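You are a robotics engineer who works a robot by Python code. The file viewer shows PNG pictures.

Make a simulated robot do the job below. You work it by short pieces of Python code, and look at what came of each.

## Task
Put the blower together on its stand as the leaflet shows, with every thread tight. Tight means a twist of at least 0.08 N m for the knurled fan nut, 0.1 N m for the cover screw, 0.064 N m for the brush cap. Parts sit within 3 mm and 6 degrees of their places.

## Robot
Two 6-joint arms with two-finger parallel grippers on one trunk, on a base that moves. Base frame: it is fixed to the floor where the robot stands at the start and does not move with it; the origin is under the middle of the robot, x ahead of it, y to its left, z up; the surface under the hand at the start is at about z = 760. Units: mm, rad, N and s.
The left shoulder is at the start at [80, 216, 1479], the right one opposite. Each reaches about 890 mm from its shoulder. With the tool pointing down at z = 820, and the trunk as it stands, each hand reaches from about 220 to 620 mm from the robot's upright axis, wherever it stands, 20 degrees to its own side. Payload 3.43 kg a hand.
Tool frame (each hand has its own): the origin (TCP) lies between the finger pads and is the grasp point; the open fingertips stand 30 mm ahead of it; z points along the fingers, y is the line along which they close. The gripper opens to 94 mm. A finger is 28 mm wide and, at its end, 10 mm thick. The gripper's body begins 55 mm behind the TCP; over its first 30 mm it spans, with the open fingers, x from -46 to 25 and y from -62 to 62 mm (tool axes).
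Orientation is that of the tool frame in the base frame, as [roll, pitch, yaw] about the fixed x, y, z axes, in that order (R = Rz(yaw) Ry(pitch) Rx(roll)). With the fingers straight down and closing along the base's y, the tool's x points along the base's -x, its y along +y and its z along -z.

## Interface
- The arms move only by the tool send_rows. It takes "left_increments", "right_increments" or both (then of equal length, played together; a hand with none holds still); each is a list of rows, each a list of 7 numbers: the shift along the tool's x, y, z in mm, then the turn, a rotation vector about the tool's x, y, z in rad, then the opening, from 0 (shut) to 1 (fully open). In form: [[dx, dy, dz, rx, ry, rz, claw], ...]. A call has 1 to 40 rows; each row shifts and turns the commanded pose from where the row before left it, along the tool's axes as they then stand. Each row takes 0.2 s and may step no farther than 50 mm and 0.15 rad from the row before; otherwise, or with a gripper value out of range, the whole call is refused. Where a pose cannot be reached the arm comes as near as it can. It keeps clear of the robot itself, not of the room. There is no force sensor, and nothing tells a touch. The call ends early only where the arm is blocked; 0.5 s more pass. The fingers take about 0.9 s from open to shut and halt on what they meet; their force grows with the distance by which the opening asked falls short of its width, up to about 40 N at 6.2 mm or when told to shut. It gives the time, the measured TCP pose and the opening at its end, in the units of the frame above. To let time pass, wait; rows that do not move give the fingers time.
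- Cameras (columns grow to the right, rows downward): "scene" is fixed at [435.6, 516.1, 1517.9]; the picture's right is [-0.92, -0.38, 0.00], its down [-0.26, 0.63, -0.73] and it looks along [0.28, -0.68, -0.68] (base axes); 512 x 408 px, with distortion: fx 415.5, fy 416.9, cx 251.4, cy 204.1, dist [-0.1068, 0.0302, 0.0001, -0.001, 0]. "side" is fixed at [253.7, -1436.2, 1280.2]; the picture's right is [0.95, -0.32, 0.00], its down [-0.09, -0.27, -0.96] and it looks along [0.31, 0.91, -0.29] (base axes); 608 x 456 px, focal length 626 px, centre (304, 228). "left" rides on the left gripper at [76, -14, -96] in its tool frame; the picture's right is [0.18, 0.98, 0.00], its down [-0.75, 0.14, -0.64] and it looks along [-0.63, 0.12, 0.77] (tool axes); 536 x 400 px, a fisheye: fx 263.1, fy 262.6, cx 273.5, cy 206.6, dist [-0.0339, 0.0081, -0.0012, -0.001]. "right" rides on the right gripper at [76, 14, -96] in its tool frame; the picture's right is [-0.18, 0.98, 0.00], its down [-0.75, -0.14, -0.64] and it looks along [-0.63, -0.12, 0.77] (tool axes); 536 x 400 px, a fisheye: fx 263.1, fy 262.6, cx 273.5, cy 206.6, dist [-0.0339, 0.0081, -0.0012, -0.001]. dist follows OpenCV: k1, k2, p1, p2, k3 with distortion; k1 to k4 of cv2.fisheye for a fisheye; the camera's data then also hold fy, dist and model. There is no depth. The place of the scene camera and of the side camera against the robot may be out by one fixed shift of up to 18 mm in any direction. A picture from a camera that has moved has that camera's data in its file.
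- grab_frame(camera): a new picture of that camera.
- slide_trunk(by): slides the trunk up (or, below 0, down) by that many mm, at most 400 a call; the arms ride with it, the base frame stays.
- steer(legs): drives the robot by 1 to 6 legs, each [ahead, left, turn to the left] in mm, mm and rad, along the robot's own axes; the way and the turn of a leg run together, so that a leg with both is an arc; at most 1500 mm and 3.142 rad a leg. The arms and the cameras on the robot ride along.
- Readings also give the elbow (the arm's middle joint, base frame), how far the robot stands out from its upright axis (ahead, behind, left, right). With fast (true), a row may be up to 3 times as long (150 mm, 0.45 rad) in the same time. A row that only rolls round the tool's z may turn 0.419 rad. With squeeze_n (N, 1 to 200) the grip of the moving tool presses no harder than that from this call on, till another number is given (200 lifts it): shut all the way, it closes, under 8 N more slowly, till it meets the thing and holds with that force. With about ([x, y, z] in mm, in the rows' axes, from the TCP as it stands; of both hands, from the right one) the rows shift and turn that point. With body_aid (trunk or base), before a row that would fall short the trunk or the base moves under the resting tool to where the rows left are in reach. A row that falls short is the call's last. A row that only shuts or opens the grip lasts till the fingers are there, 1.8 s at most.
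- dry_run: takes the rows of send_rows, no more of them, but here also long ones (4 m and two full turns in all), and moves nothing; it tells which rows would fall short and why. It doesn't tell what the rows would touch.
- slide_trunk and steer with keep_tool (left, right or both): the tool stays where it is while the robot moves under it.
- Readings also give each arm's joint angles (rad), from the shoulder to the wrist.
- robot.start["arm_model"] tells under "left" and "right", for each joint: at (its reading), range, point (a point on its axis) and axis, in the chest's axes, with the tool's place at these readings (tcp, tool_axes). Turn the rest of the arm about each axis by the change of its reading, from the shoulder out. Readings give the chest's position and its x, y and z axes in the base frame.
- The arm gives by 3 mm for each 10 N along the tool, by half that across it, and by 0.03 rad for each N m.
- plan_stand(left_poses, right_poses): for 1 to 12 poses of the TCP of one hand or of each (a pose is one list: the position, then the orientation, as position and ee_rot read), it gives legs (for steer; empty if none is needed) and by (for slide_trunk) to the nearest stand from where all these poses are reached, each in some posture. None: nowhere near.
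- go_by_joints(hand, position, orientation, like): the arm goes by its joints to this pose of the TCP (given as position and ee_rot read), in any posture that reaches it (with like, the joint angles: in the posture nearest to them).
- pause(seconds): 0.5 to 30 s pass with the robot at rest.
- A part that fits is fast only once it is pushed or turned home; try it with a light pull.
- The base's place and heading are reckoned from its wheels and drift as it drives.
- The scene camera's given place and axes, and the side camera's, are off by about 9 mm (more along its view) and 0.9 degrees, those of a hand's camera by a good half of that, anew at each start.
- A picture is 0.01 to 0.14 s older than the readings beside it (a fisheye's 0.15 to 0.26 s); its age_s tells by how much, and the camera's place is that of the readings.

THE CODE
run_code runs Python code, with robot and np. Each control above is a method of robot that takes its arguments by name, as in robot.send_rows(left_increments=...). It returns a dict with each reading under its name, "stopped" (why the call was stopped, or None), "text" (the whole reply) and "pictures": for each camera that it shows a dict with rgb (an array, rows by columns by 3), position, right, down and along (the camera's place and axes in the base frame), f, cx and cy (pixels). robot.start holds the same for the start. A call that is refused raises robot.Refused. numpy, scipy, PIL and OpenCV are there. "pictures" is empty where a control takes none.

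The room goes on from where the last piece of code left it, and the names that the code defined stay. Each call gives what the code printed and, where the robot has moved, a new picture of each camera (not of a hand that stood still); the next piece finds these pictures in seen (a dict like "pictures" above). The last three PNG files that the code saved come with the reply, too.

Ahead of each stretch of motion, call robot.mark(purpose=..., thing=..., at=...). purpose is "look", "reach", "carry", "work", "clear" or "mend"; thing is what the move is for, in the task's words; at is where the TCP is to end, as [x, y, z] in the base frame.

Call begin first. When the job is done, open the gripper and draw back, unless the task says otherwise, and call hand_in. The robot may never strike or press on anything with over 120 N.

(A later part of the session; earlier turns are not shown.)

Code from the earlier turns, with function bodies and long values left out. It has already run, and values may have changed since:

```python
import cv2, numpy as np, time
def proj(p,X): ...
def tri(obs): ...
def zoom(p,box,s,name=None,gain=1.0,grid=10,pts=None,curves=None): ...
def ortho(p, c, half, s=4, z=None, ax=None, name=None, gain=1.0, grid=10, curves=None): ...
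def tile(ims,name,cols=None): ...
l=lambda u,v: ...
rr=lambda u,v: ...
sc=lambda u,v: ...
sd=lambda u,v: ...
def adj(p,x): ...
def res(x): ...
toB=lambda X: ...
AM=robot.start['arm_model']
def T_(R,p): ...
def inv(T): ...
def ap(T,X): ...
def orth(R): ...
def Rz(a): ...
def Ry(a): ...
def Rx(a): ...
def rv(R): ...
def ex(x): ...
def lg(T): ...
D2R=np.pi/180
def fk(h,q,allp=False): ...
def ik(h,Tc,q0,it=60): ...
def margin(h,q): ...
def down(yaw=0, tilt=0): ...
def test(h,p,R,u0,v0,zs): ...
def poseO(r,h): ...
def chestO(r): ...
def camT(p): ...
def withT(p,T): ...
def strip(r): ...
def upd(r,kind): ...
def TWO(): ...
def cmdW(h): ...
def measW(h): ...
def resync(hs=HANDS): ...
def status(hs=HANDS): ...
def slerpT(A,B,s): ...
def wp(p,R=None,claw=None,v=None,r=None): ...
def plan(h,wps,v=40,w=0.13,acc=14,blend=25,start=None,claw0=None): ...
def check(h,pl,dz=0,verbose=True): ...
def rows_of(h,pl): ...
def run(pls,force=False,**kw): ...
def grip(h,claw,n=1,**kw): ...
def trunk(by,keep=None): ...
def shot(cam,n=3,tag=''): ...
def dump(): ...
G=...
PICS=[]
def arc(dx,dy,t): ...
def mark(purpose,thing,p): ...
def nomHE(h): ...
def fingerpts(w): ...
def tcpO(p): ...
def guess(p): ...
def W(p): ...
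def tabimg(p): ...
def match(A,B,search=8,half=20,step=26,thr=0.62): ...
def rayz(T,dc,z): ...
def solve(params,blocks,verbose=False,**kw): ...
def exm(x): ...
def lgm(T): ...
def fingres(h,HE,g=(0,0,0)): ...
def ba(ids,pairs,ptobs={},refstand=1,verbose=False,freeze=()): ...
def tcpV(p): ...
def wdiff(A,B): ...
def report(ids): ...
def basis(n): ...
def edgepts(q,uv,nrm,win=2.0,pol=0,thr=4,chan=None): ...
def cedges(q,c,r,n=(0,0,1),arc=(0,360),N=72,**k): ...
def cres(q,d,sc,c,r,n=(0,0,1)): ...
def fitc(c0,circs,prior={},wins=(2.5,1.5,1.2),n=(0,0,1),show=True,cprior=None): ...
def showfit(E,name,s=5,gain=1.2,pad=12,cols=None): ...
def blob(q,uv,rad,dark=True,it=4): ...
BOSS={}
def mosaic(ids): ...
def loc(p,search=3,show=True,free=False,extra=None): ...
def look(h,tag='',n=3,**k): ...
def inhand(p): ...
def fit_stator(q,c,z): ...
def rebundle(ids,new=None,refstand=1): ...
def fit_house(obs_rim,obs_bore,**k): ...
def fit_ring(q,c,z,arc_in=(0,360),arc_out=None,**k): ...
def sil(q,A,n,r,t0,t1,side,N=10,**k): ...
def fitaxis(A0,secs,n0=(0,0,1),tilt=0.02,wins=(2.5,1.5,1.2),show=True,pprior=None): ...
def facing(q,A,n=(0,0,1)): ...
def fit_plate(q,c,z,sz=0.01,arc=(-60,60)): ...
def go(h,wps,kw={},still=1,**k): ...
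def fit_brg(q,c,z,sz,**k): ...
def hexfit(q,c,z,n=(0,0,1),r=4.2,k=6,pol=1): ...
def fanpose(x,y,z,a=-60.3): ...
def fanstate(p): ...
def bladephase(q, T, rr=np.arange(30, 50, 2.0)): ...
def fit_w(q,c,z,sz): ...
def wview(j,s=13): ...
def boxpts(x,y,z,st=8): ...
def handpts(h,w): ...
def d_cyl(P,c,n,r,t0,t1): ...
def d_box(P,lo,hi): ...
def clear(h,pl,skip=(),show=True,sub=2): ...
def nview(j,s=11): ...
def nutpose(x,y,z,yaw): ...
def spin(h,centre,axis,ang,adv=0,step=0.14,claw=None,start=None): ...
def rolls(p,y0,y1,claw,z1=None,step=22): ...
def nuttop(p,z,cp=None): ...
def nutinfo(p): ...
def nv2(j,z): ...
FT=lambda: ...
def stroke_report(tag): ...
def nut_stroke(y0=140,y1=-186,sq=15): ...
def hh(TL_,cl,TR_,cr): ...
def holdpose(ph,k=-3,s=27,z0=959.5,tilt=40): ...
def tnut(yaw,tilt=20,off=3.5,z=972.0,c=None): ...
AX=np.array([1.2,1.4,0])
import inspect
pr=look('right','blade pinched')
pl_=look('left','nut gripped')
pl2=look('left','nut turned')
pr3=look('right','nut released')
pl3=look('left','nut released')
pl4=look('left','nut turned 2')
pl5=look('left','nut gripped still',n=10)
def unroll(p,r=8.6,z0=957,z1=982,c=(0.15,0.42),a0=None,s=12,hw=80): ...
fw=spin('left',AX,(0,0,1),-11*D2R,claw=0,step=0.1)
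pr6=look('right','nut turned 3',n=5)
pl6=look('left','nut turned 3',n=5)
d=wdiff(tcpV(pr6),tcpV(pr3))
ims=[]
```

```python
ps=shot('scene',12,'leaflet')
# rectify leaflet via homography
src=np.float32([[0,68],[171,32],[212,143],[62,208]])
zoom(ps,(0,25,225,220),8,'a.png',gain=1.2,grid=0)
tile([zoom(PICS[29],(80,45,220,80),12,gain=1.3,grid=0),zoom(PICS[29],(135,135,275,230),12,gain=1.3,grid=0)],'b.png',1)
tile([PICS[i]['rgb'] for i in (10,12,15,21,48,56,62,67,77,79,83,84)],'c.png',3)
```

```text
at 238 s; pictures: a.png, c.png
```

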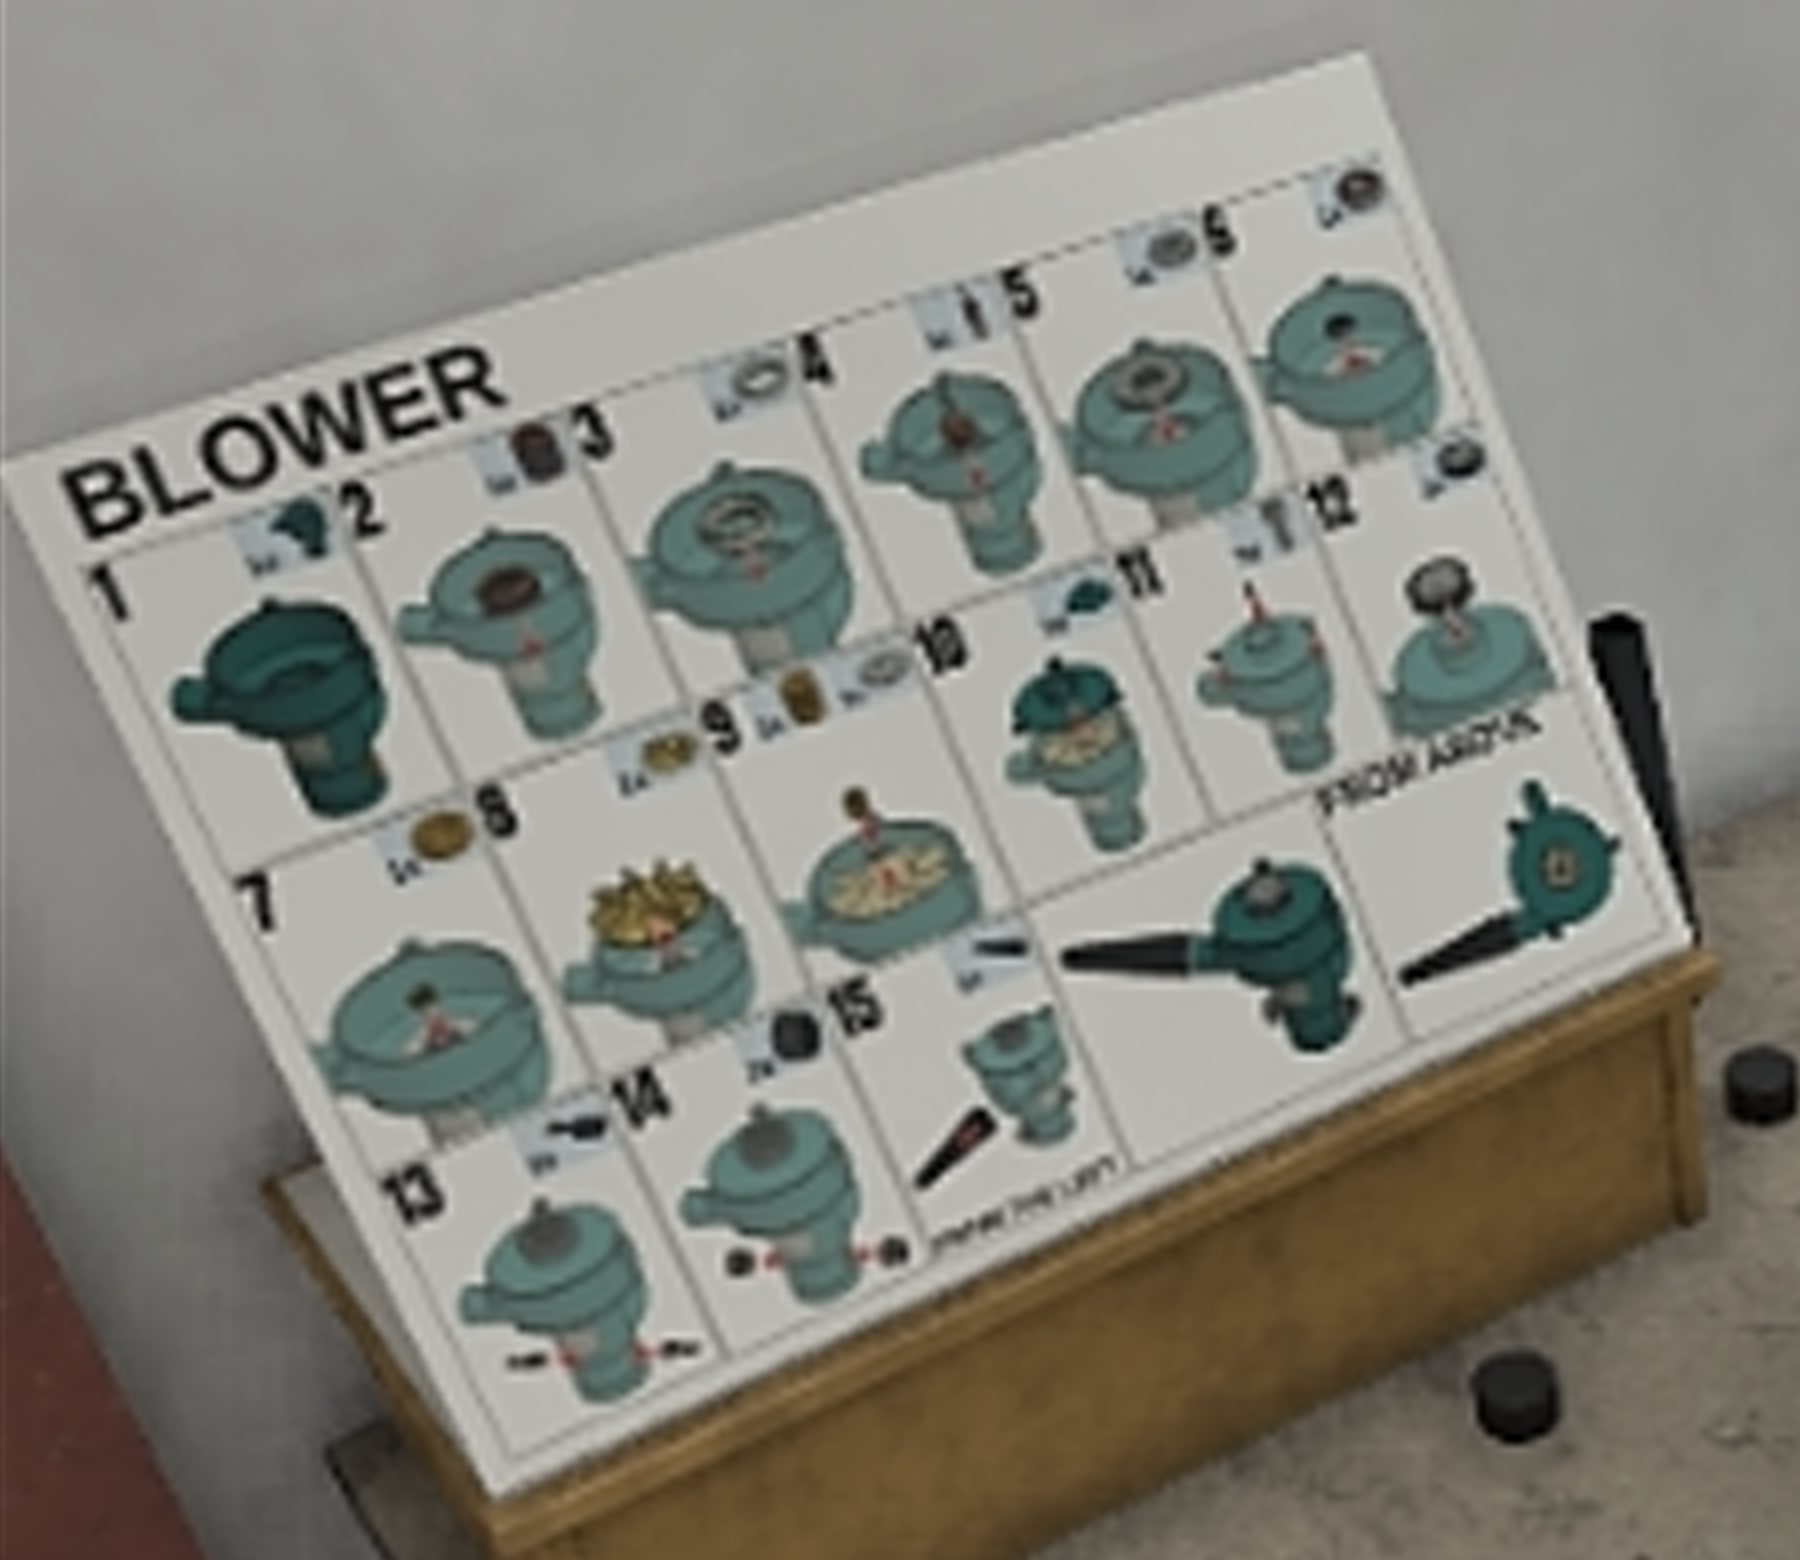

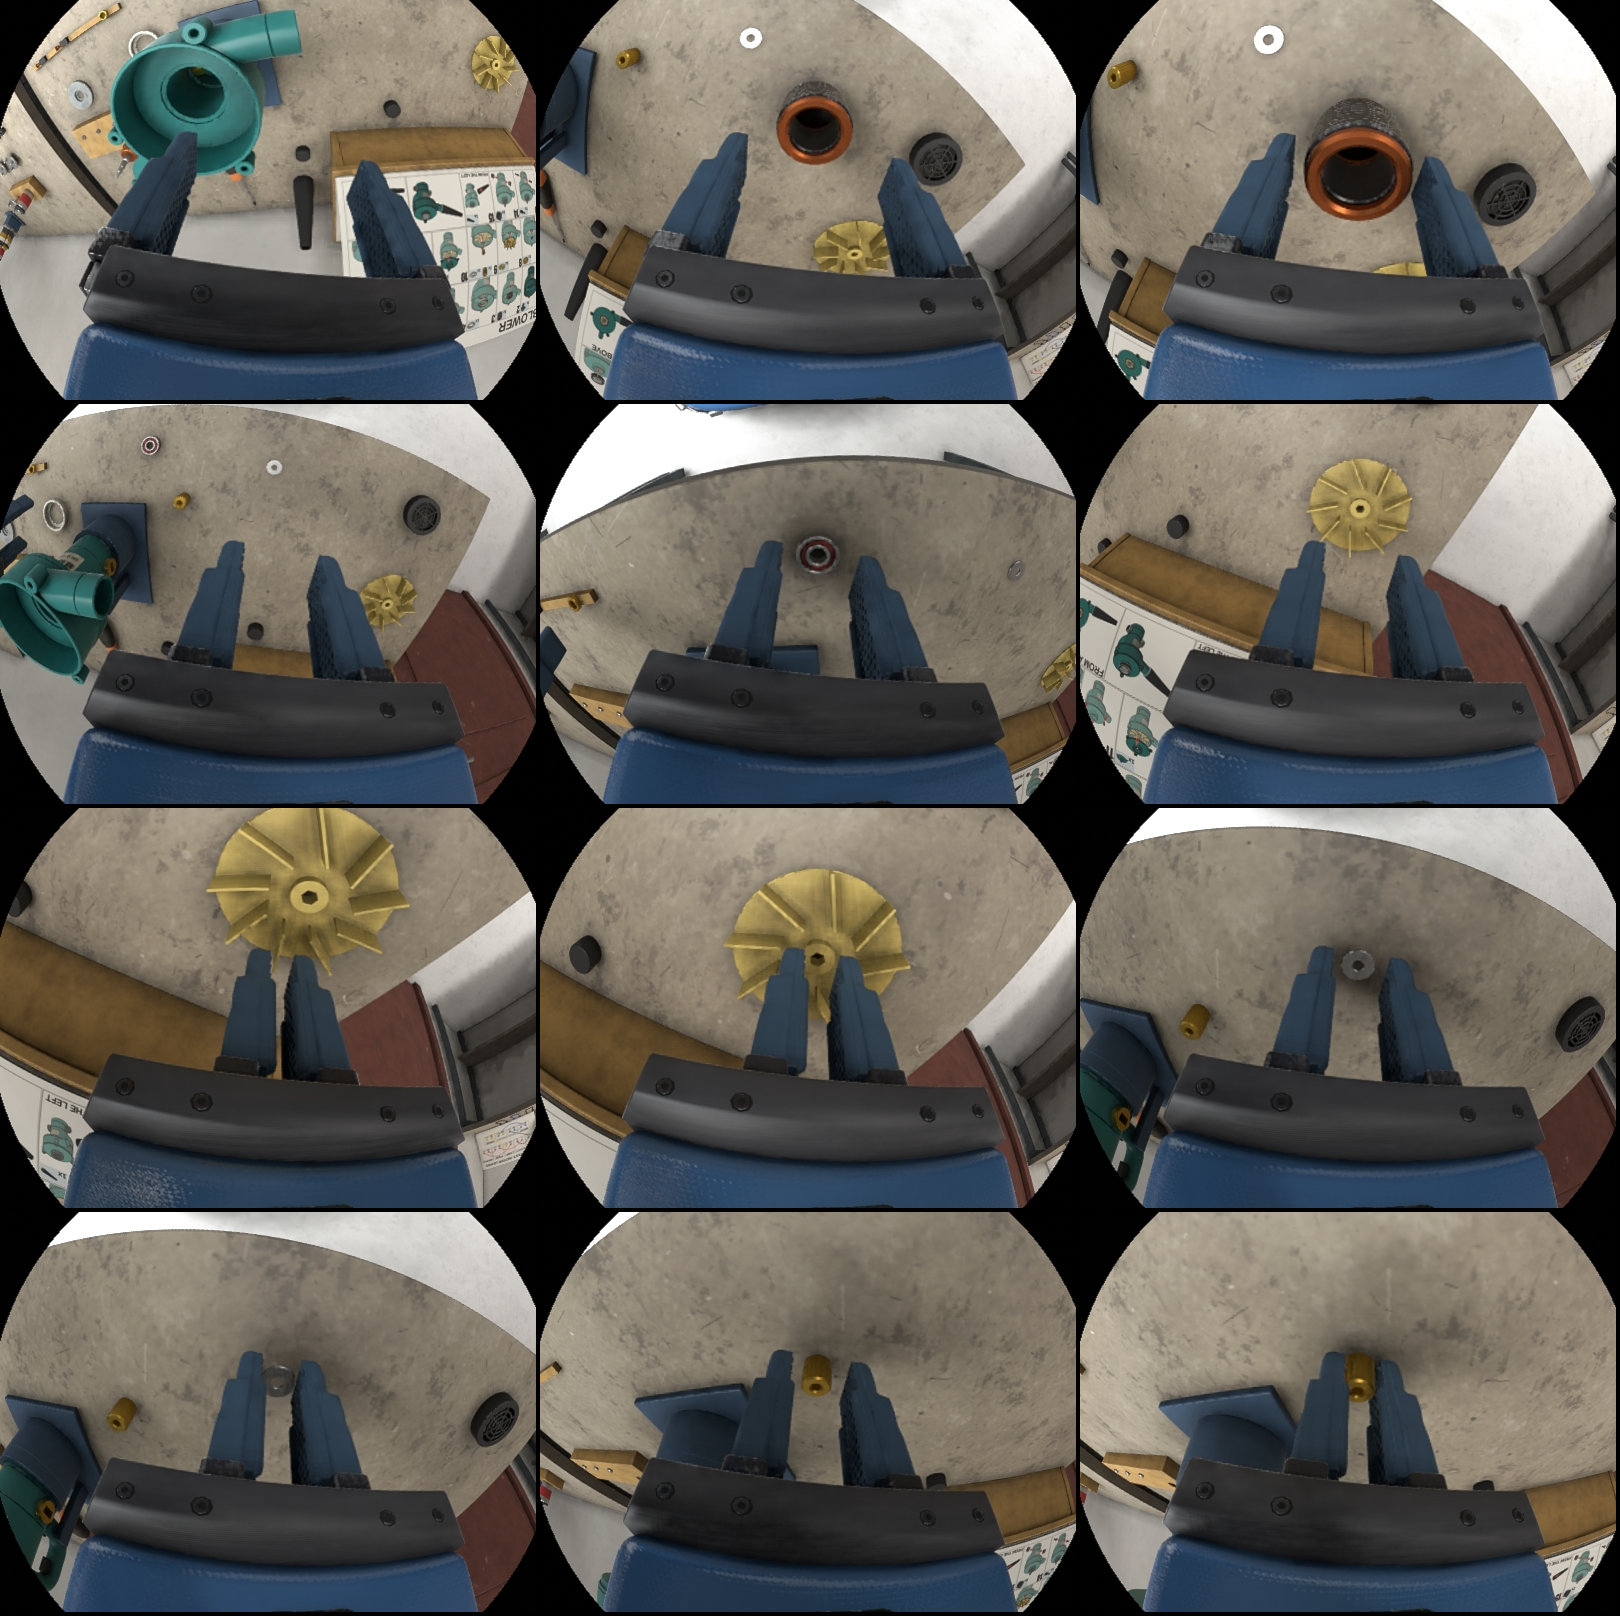

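```python
sd=shot('side',12,'parts')
tile([zoom(PICS[29],(80,48,220,75),12,gain=1.3,grid=0),zoom(PICS[29],(135,135,275,230),12,gain=1.3,grid=0)],'b.png',1) if False else None
tile([zoom(PICS[29],(80,48,220,75),11,gain=1.3,grid=0),zoom(PICS[29],(135,140,275,205),11,gain=1.3,grid=0)],'b.png',1)
zoom(sd,(280,220,510,420),8,'a.png',gain=1.2,grid=0)
tile([zoom(PICS[i],b,9,gain=1.3,grid=0) for i,b in ((4,(115,78,195,158)),(8,(120,75,200,155)),(119,(456,50,536,130)),(4,(205,90,285,190)))],'c.png',2)
```

```text
at 238 s; pictures: b.png, a.png, c.png
```

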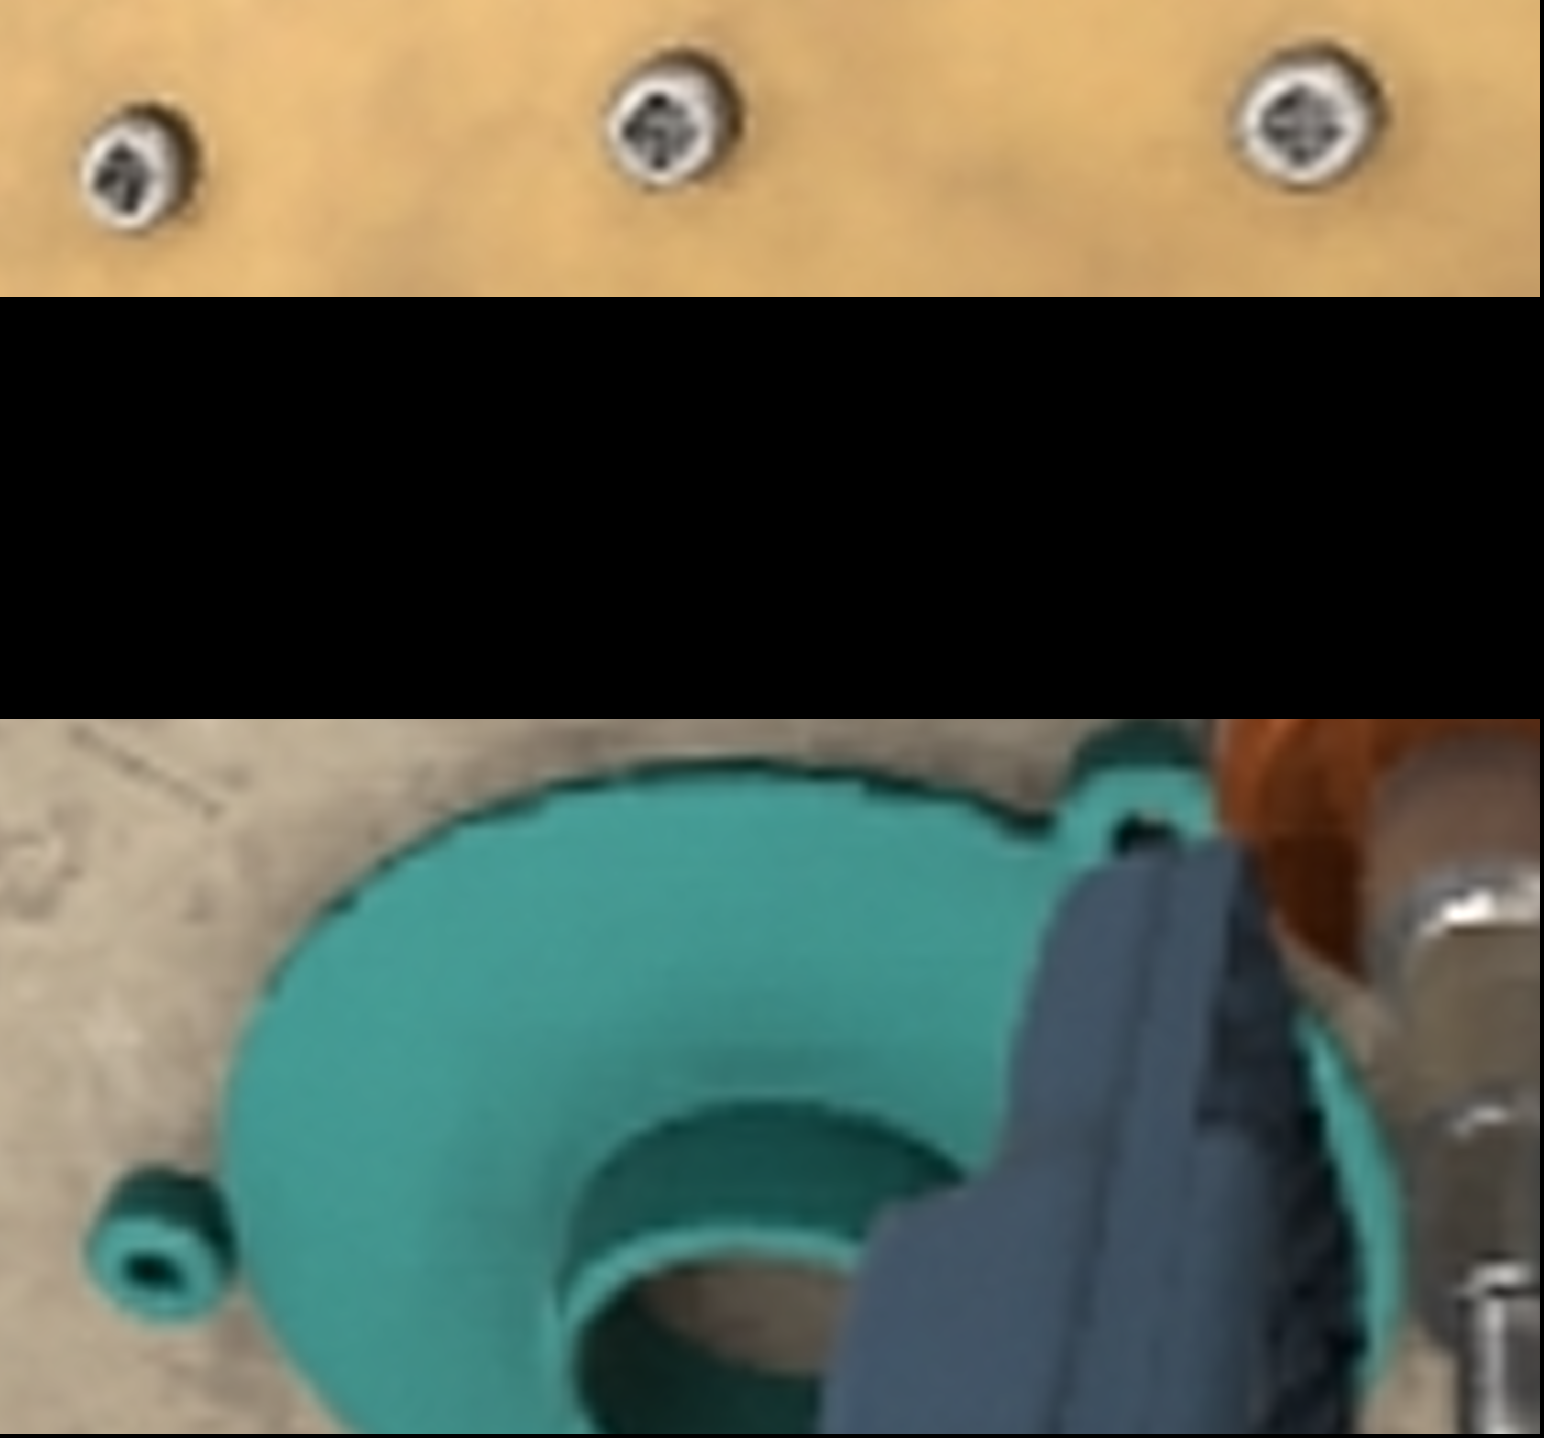

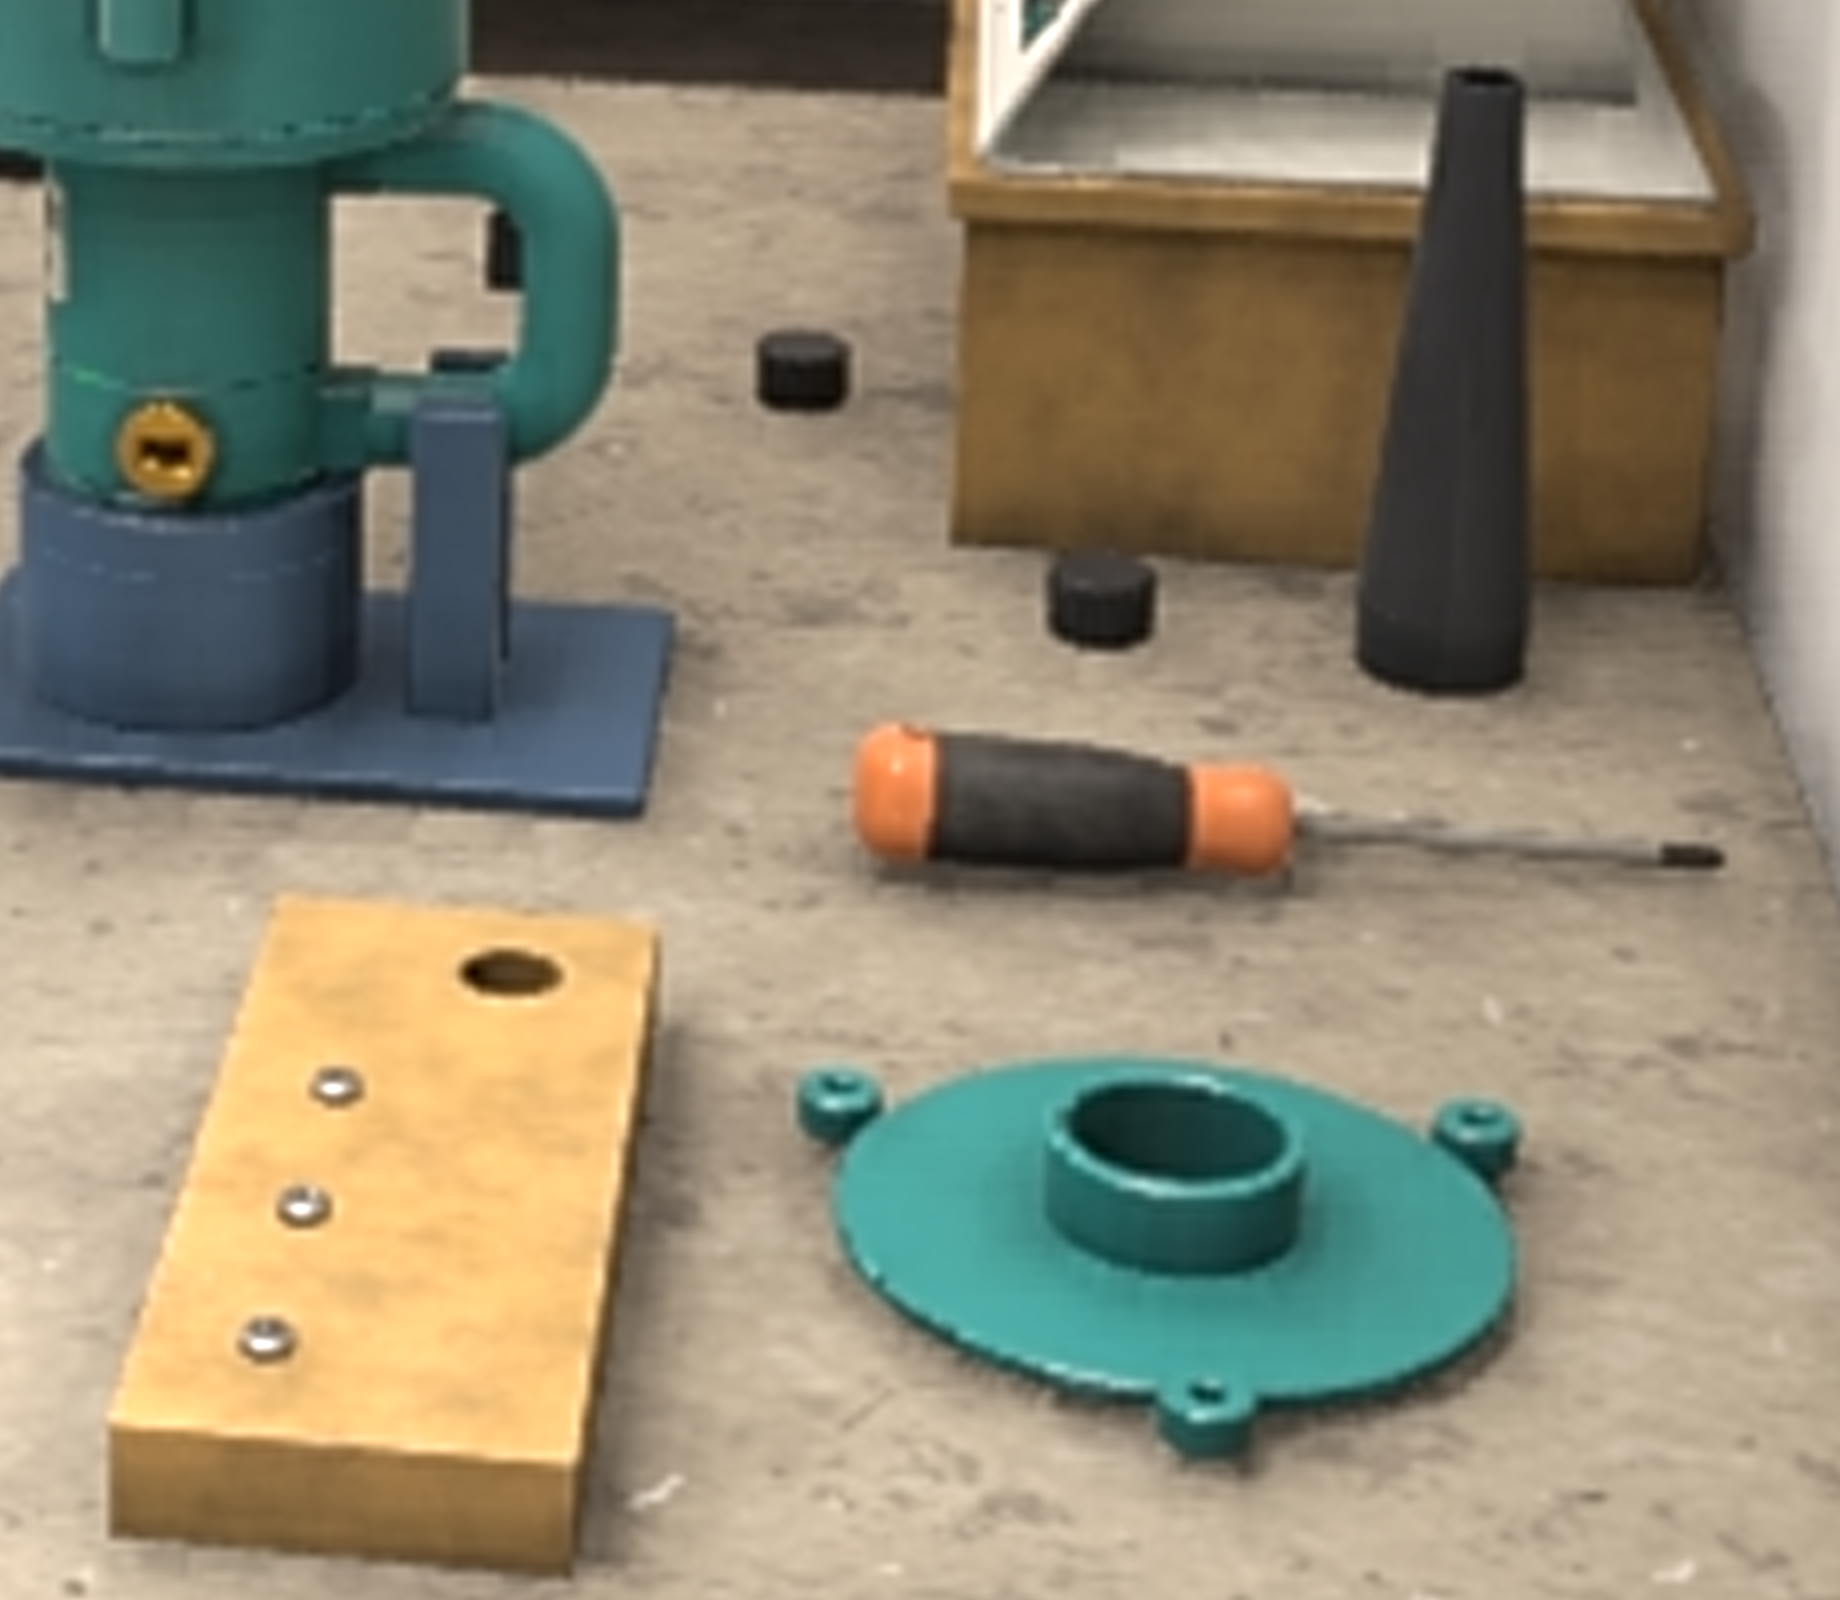

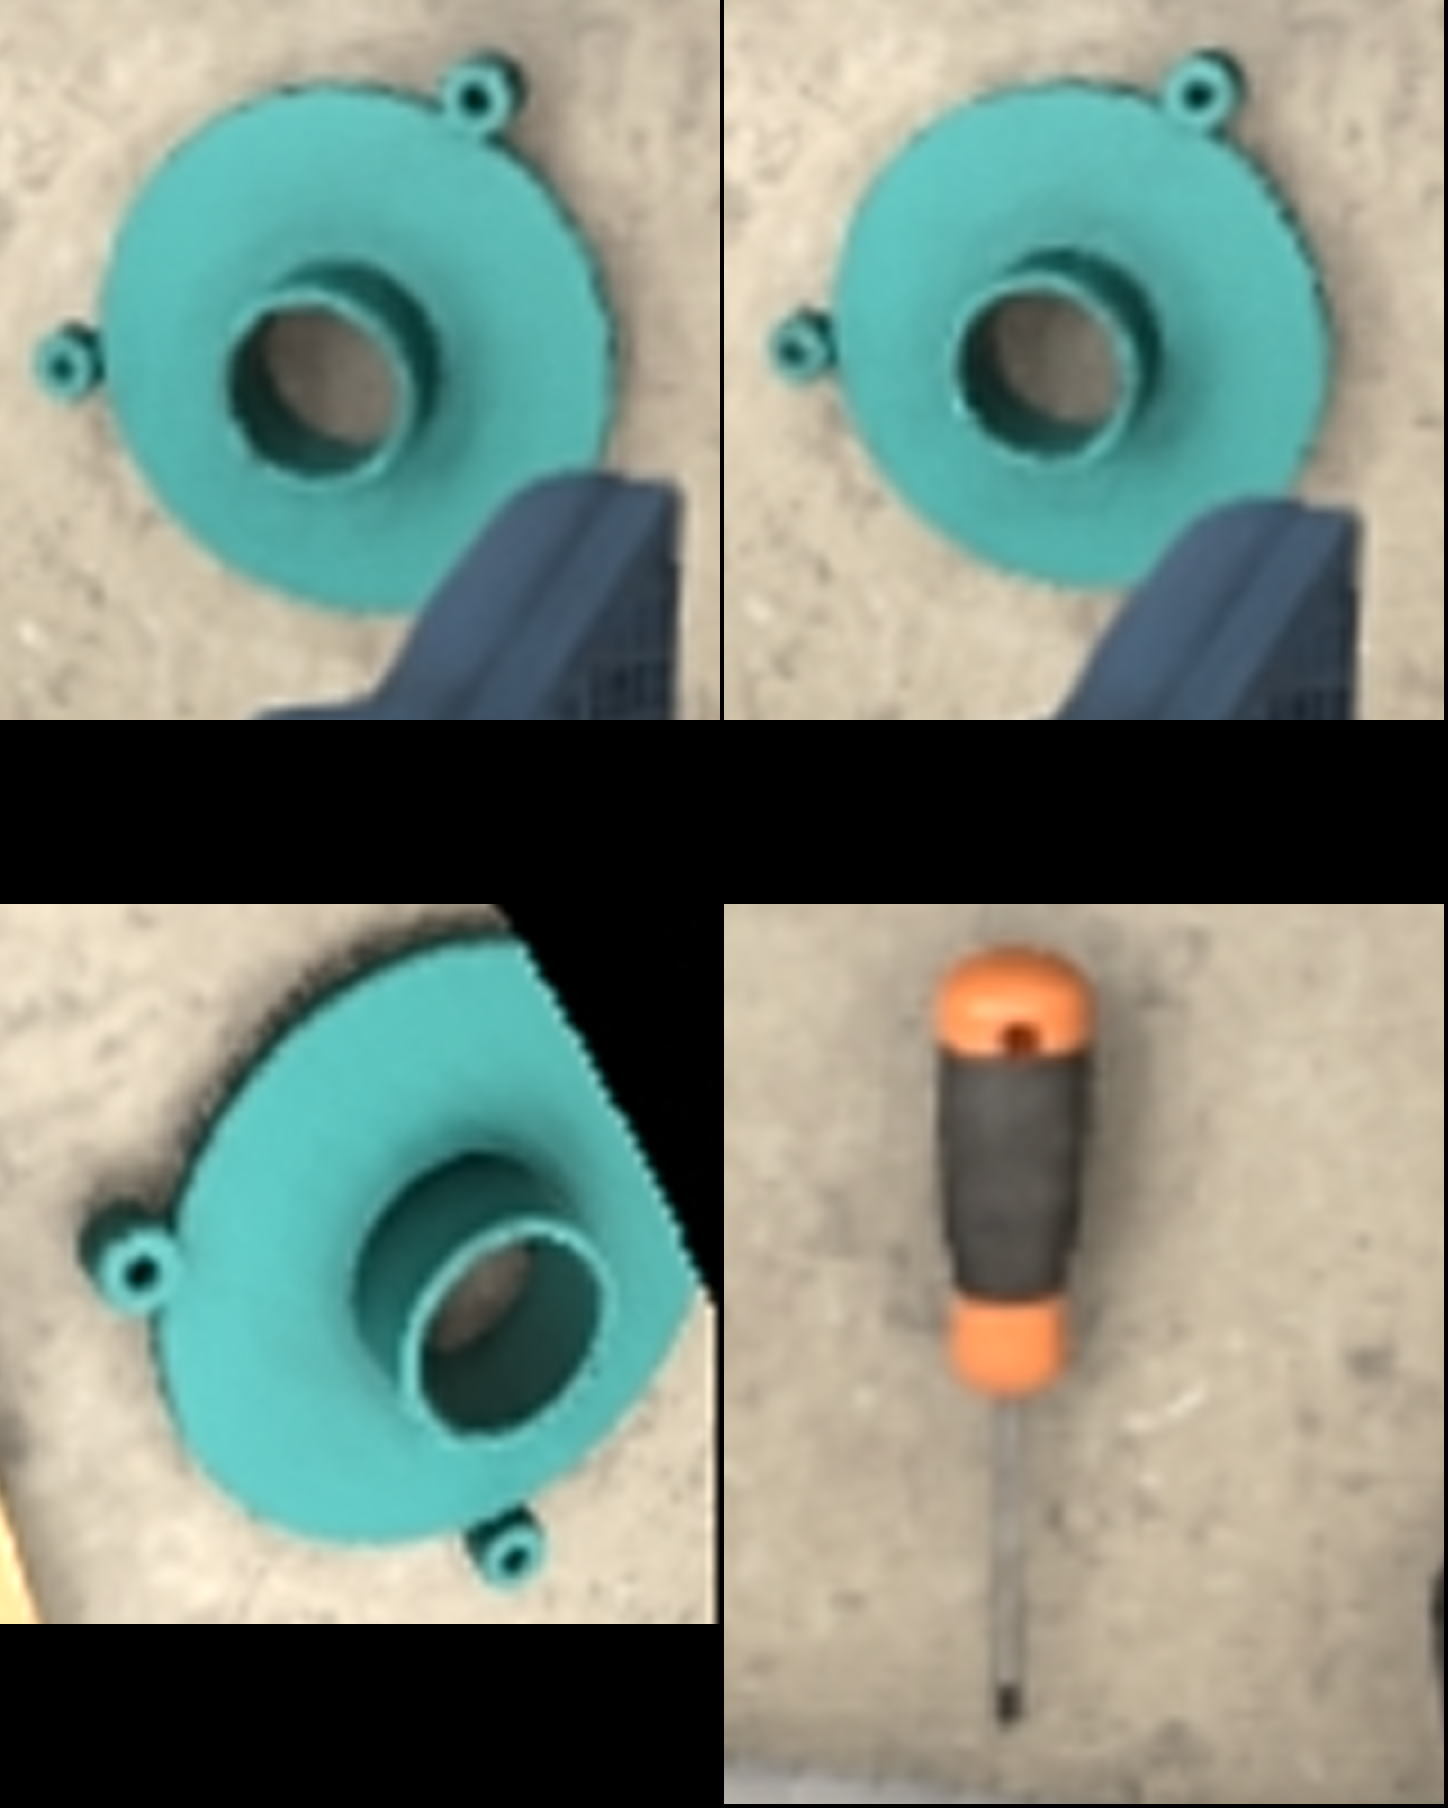

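```python
print({k:v for k,v in G['r'].items() if k!='text'})
print(G['r']['text'][:1500])
print(AM['right']['point'])
print(BOSS)
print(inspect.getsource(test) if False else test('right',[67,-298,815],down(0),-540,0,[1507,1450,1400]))
```

```text
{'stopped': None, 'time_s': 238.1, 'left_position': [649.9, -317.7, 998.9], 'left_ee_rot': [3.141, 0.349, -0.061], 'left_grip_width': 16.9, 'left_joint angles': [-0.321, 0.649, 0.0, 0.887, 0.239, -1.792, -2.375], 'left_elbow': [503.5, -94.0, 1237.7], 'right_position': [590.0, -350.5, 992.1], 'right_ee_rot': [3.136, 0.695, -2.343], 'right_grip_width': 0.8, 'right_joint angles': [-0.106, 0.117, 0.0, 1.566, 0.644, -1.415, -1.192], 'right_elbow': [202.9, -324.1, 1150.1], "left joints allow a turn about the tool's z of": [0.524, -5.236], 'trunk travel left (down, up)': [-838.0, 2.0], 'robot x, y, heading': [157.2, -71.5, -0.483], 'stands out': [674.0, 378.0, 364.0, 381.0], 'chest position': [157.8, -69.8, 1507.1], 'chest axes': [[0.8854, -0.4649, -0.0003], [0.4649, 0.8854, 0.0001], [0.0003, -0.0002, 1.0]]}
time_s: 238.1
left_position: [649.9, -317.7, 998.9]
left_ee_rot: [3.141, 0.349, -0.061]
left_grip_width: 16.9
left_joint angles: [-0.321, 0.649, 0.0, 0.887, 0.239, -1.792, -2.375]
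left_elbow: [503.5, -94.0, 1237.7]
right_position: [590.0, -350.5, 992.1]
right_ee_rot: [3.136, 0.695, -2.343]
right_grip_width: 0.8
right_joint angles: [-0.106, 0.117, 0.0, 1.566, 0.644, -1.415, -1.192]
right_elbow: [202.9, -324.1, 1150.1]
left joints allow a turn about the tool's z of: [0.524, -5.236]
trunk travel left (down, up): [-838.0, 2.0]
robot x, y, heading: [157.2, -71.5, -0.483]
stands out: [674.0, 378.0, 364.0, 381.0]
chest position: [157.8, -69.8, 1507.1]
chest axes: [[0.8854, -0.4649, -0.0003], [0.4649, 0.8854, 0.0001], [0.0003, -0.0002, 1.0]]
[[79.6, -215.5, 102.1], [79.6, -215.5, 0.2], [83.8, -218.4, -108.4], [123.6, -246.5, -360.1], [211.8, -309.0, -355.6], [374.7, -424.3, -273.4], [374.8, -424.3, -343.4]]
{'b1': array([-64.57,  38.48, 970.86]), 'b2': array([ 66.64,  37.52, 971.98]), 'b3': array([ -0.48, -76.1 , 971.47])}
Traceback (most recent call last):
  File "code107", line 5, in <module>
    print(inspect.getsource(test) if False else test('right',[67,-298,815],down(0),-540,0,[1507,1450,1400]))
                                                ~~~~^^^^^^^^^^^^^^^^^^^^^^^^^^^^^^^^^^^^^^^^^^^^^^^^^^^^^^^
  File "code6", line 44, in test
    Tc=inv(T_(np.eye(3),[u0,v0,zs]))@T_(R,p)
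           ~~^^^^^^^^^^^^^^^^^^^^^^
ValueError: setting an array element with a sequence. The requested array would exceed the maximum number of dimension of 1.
at 238 s; pictures: none, as the robot has not moved
```

```python
ims=[ortho(W(i),[242,-228,770],95,3.2,gain=1.2) for i in (4,8,29,115,119,32)]
tile(ims,'a.png',3)
for i in (4,8,29,115,119,32,27): print(i,W(i)['position'],PICS[i].get('nm'))
```

```text
4 [  25.37  -27.84 1251.01] None
8 [  24.25  -27.18 1281.24] None
29 [   1.73 -209.2   988.47] 199
115 [  84.21   78.5  1060.73] 102
119 [  84.61   78.91 1061.13] 48
32 [ -94.81  -16.11 1209.14] 454
27 [  -4.08 -212.14 1032.62] 203
at 238 s; pictures: a.png
```

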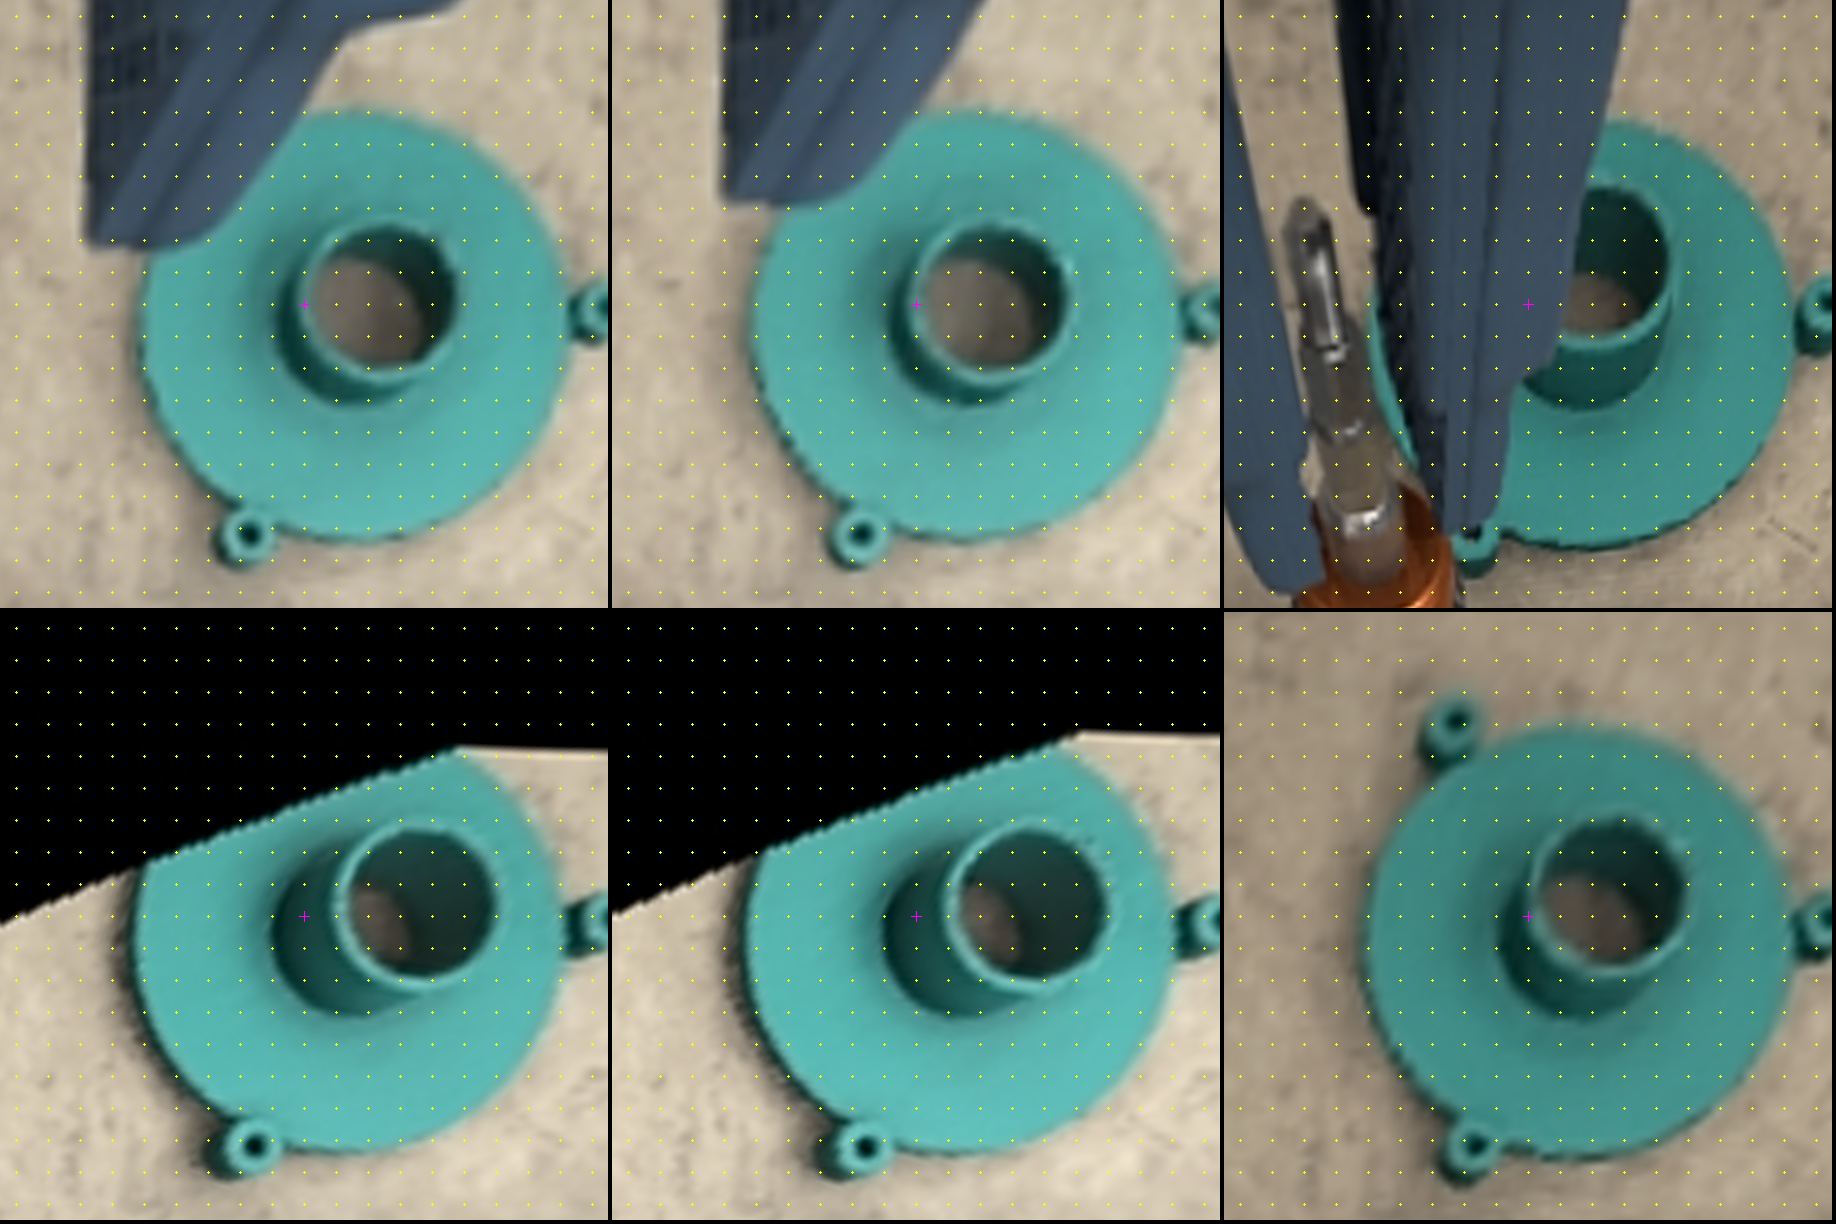

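```python
TEAL=(-1,0.6,0.4)
C,cv_,E=fitc([235,-245.5],{'plate':dict(z=767,r=67.5,sz=4,sr=2,obs=[(32,[(45,135),(165,255),(285,375)],-1,TEAL),(4,[(90,135),(165,255),(285,355)],-1,TEAL),(8,[(90,135),(165,255),(285,355)],-1,TEAL),(115,[(75,135),(165,255),(285,330)],-1,TEAL),(29,[(185,255),(285,340)],-1,TEAL)]),
 'inlet':dict(z=787,r=23,sz=4,sr=2,obs=[(32,(0,360),1),(4,(0,360),1),(8,(0,360),1),(115,(0,360),1),(119,(0,360),1)])},wins=(3,2,1.2))
showfit(E,'a.png',s=6,cols=3)
COV=C.copy()
def holecentre(i,X,z,half=5):
    q=W(i) if isinstance(i,int) else i; im=ortho(q,[X[0],X[1],z],half,8,grid=0).astype(float).sum(2)
    w=np.clip(np.percentile(im,60)*0.7-im,0,None); 
    if w.sum()==0: return None
    yy,xx=np.indices(w.shape); cy,cx=(w*yy).sum()/w.sum(),(w*xx).sum()/w.sum()
    return np.array([X[0]-(cy/8-half),X[1]-(cx/8-half),z])
for ang in (151,273,31):
    X=np.r_[C[:2]+76*np.array([np.cos(ang*D2R),np.sin(ang*D2R)]),773]
    obs=[]
    for i in {151:(4,8,32,115,119),273:(4,8,32,115,119,29,27),31:(32,)}[ang]:
        Y=X
        for k in range(3): Y=holecentre(i,Y,773)
        obs.append((W(i),proj(W(i),Y))); print(ang,i,Y)
    if len(obs)>1:
        Y,res=tri(obs); print(' ->',Y,res,np.degrees(np.arctan2(*(Y-C)[1::-1])),np.hypot(*(Y-C)[:2]))
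```

```text
centre [ 236.77 -245.34    0.  ] sd [0.06 0.08]
   plate z,r [766.5   67.82] sd [0.11 0.05] [(32, 54, 0.1), (4, 41, 0.11), (8, 41, 0.14), (115, 37, 0.09), (29, 25, 0.22)]
   inlet z,r [786.16  21.77] sd [0.1  0.03] [(32, 72, 0.11), (4, 72, 0.11), (8, 72, 0.09), (115, 72, 0.07), (119, 72, 0.14)]
151 4 [ 169.21 -209.84  773.  ]
151 8 [ 169.37 -209.87  773.  ]
151 32 [ 168.5  -210.44  773.  ]
151 115 [ 169.32 -209.54  773.  ]
151 119 [ 168.85 -209.35  773.  ]
 -> [ 169.46 -210.55  771.83] [array([-0.1, -0.1]), array([-0.1, -0.1]), array([0.2, 0.1]), array([-0.1, -0. ]), array([ 0.1, -0.1])] 152.66716067159066 75.76937227671243
273 4 [ 239.75 -320.93  773.  ]
273 8 [ 240.02 -321.92  773.  ]
273 32 [ 239.32 -320.33  773.  ]
273 115 [ 239.63 -320.49  773.  ]
273 119 [ 239.12 -320.18  773.  ]
273 29 [ 239.25 -321.06  773.  ]
273 27 [ 239.34 -320.99  773.  ]
 -> [ 239.99 -321.44  772.29] [array([-0., -0.]), array([ 0.3, -0.1]), array([-0.2,  0. ]), array([-0., -0.]), array([0.2, 0. ]), array([-0., -0.]), array([-0.1, -0. ])] -87.5811819106764 76.16641959450448
31 32 [ 300.35 -204.39  773.  ]
at 238 s; pictures: a.png
```

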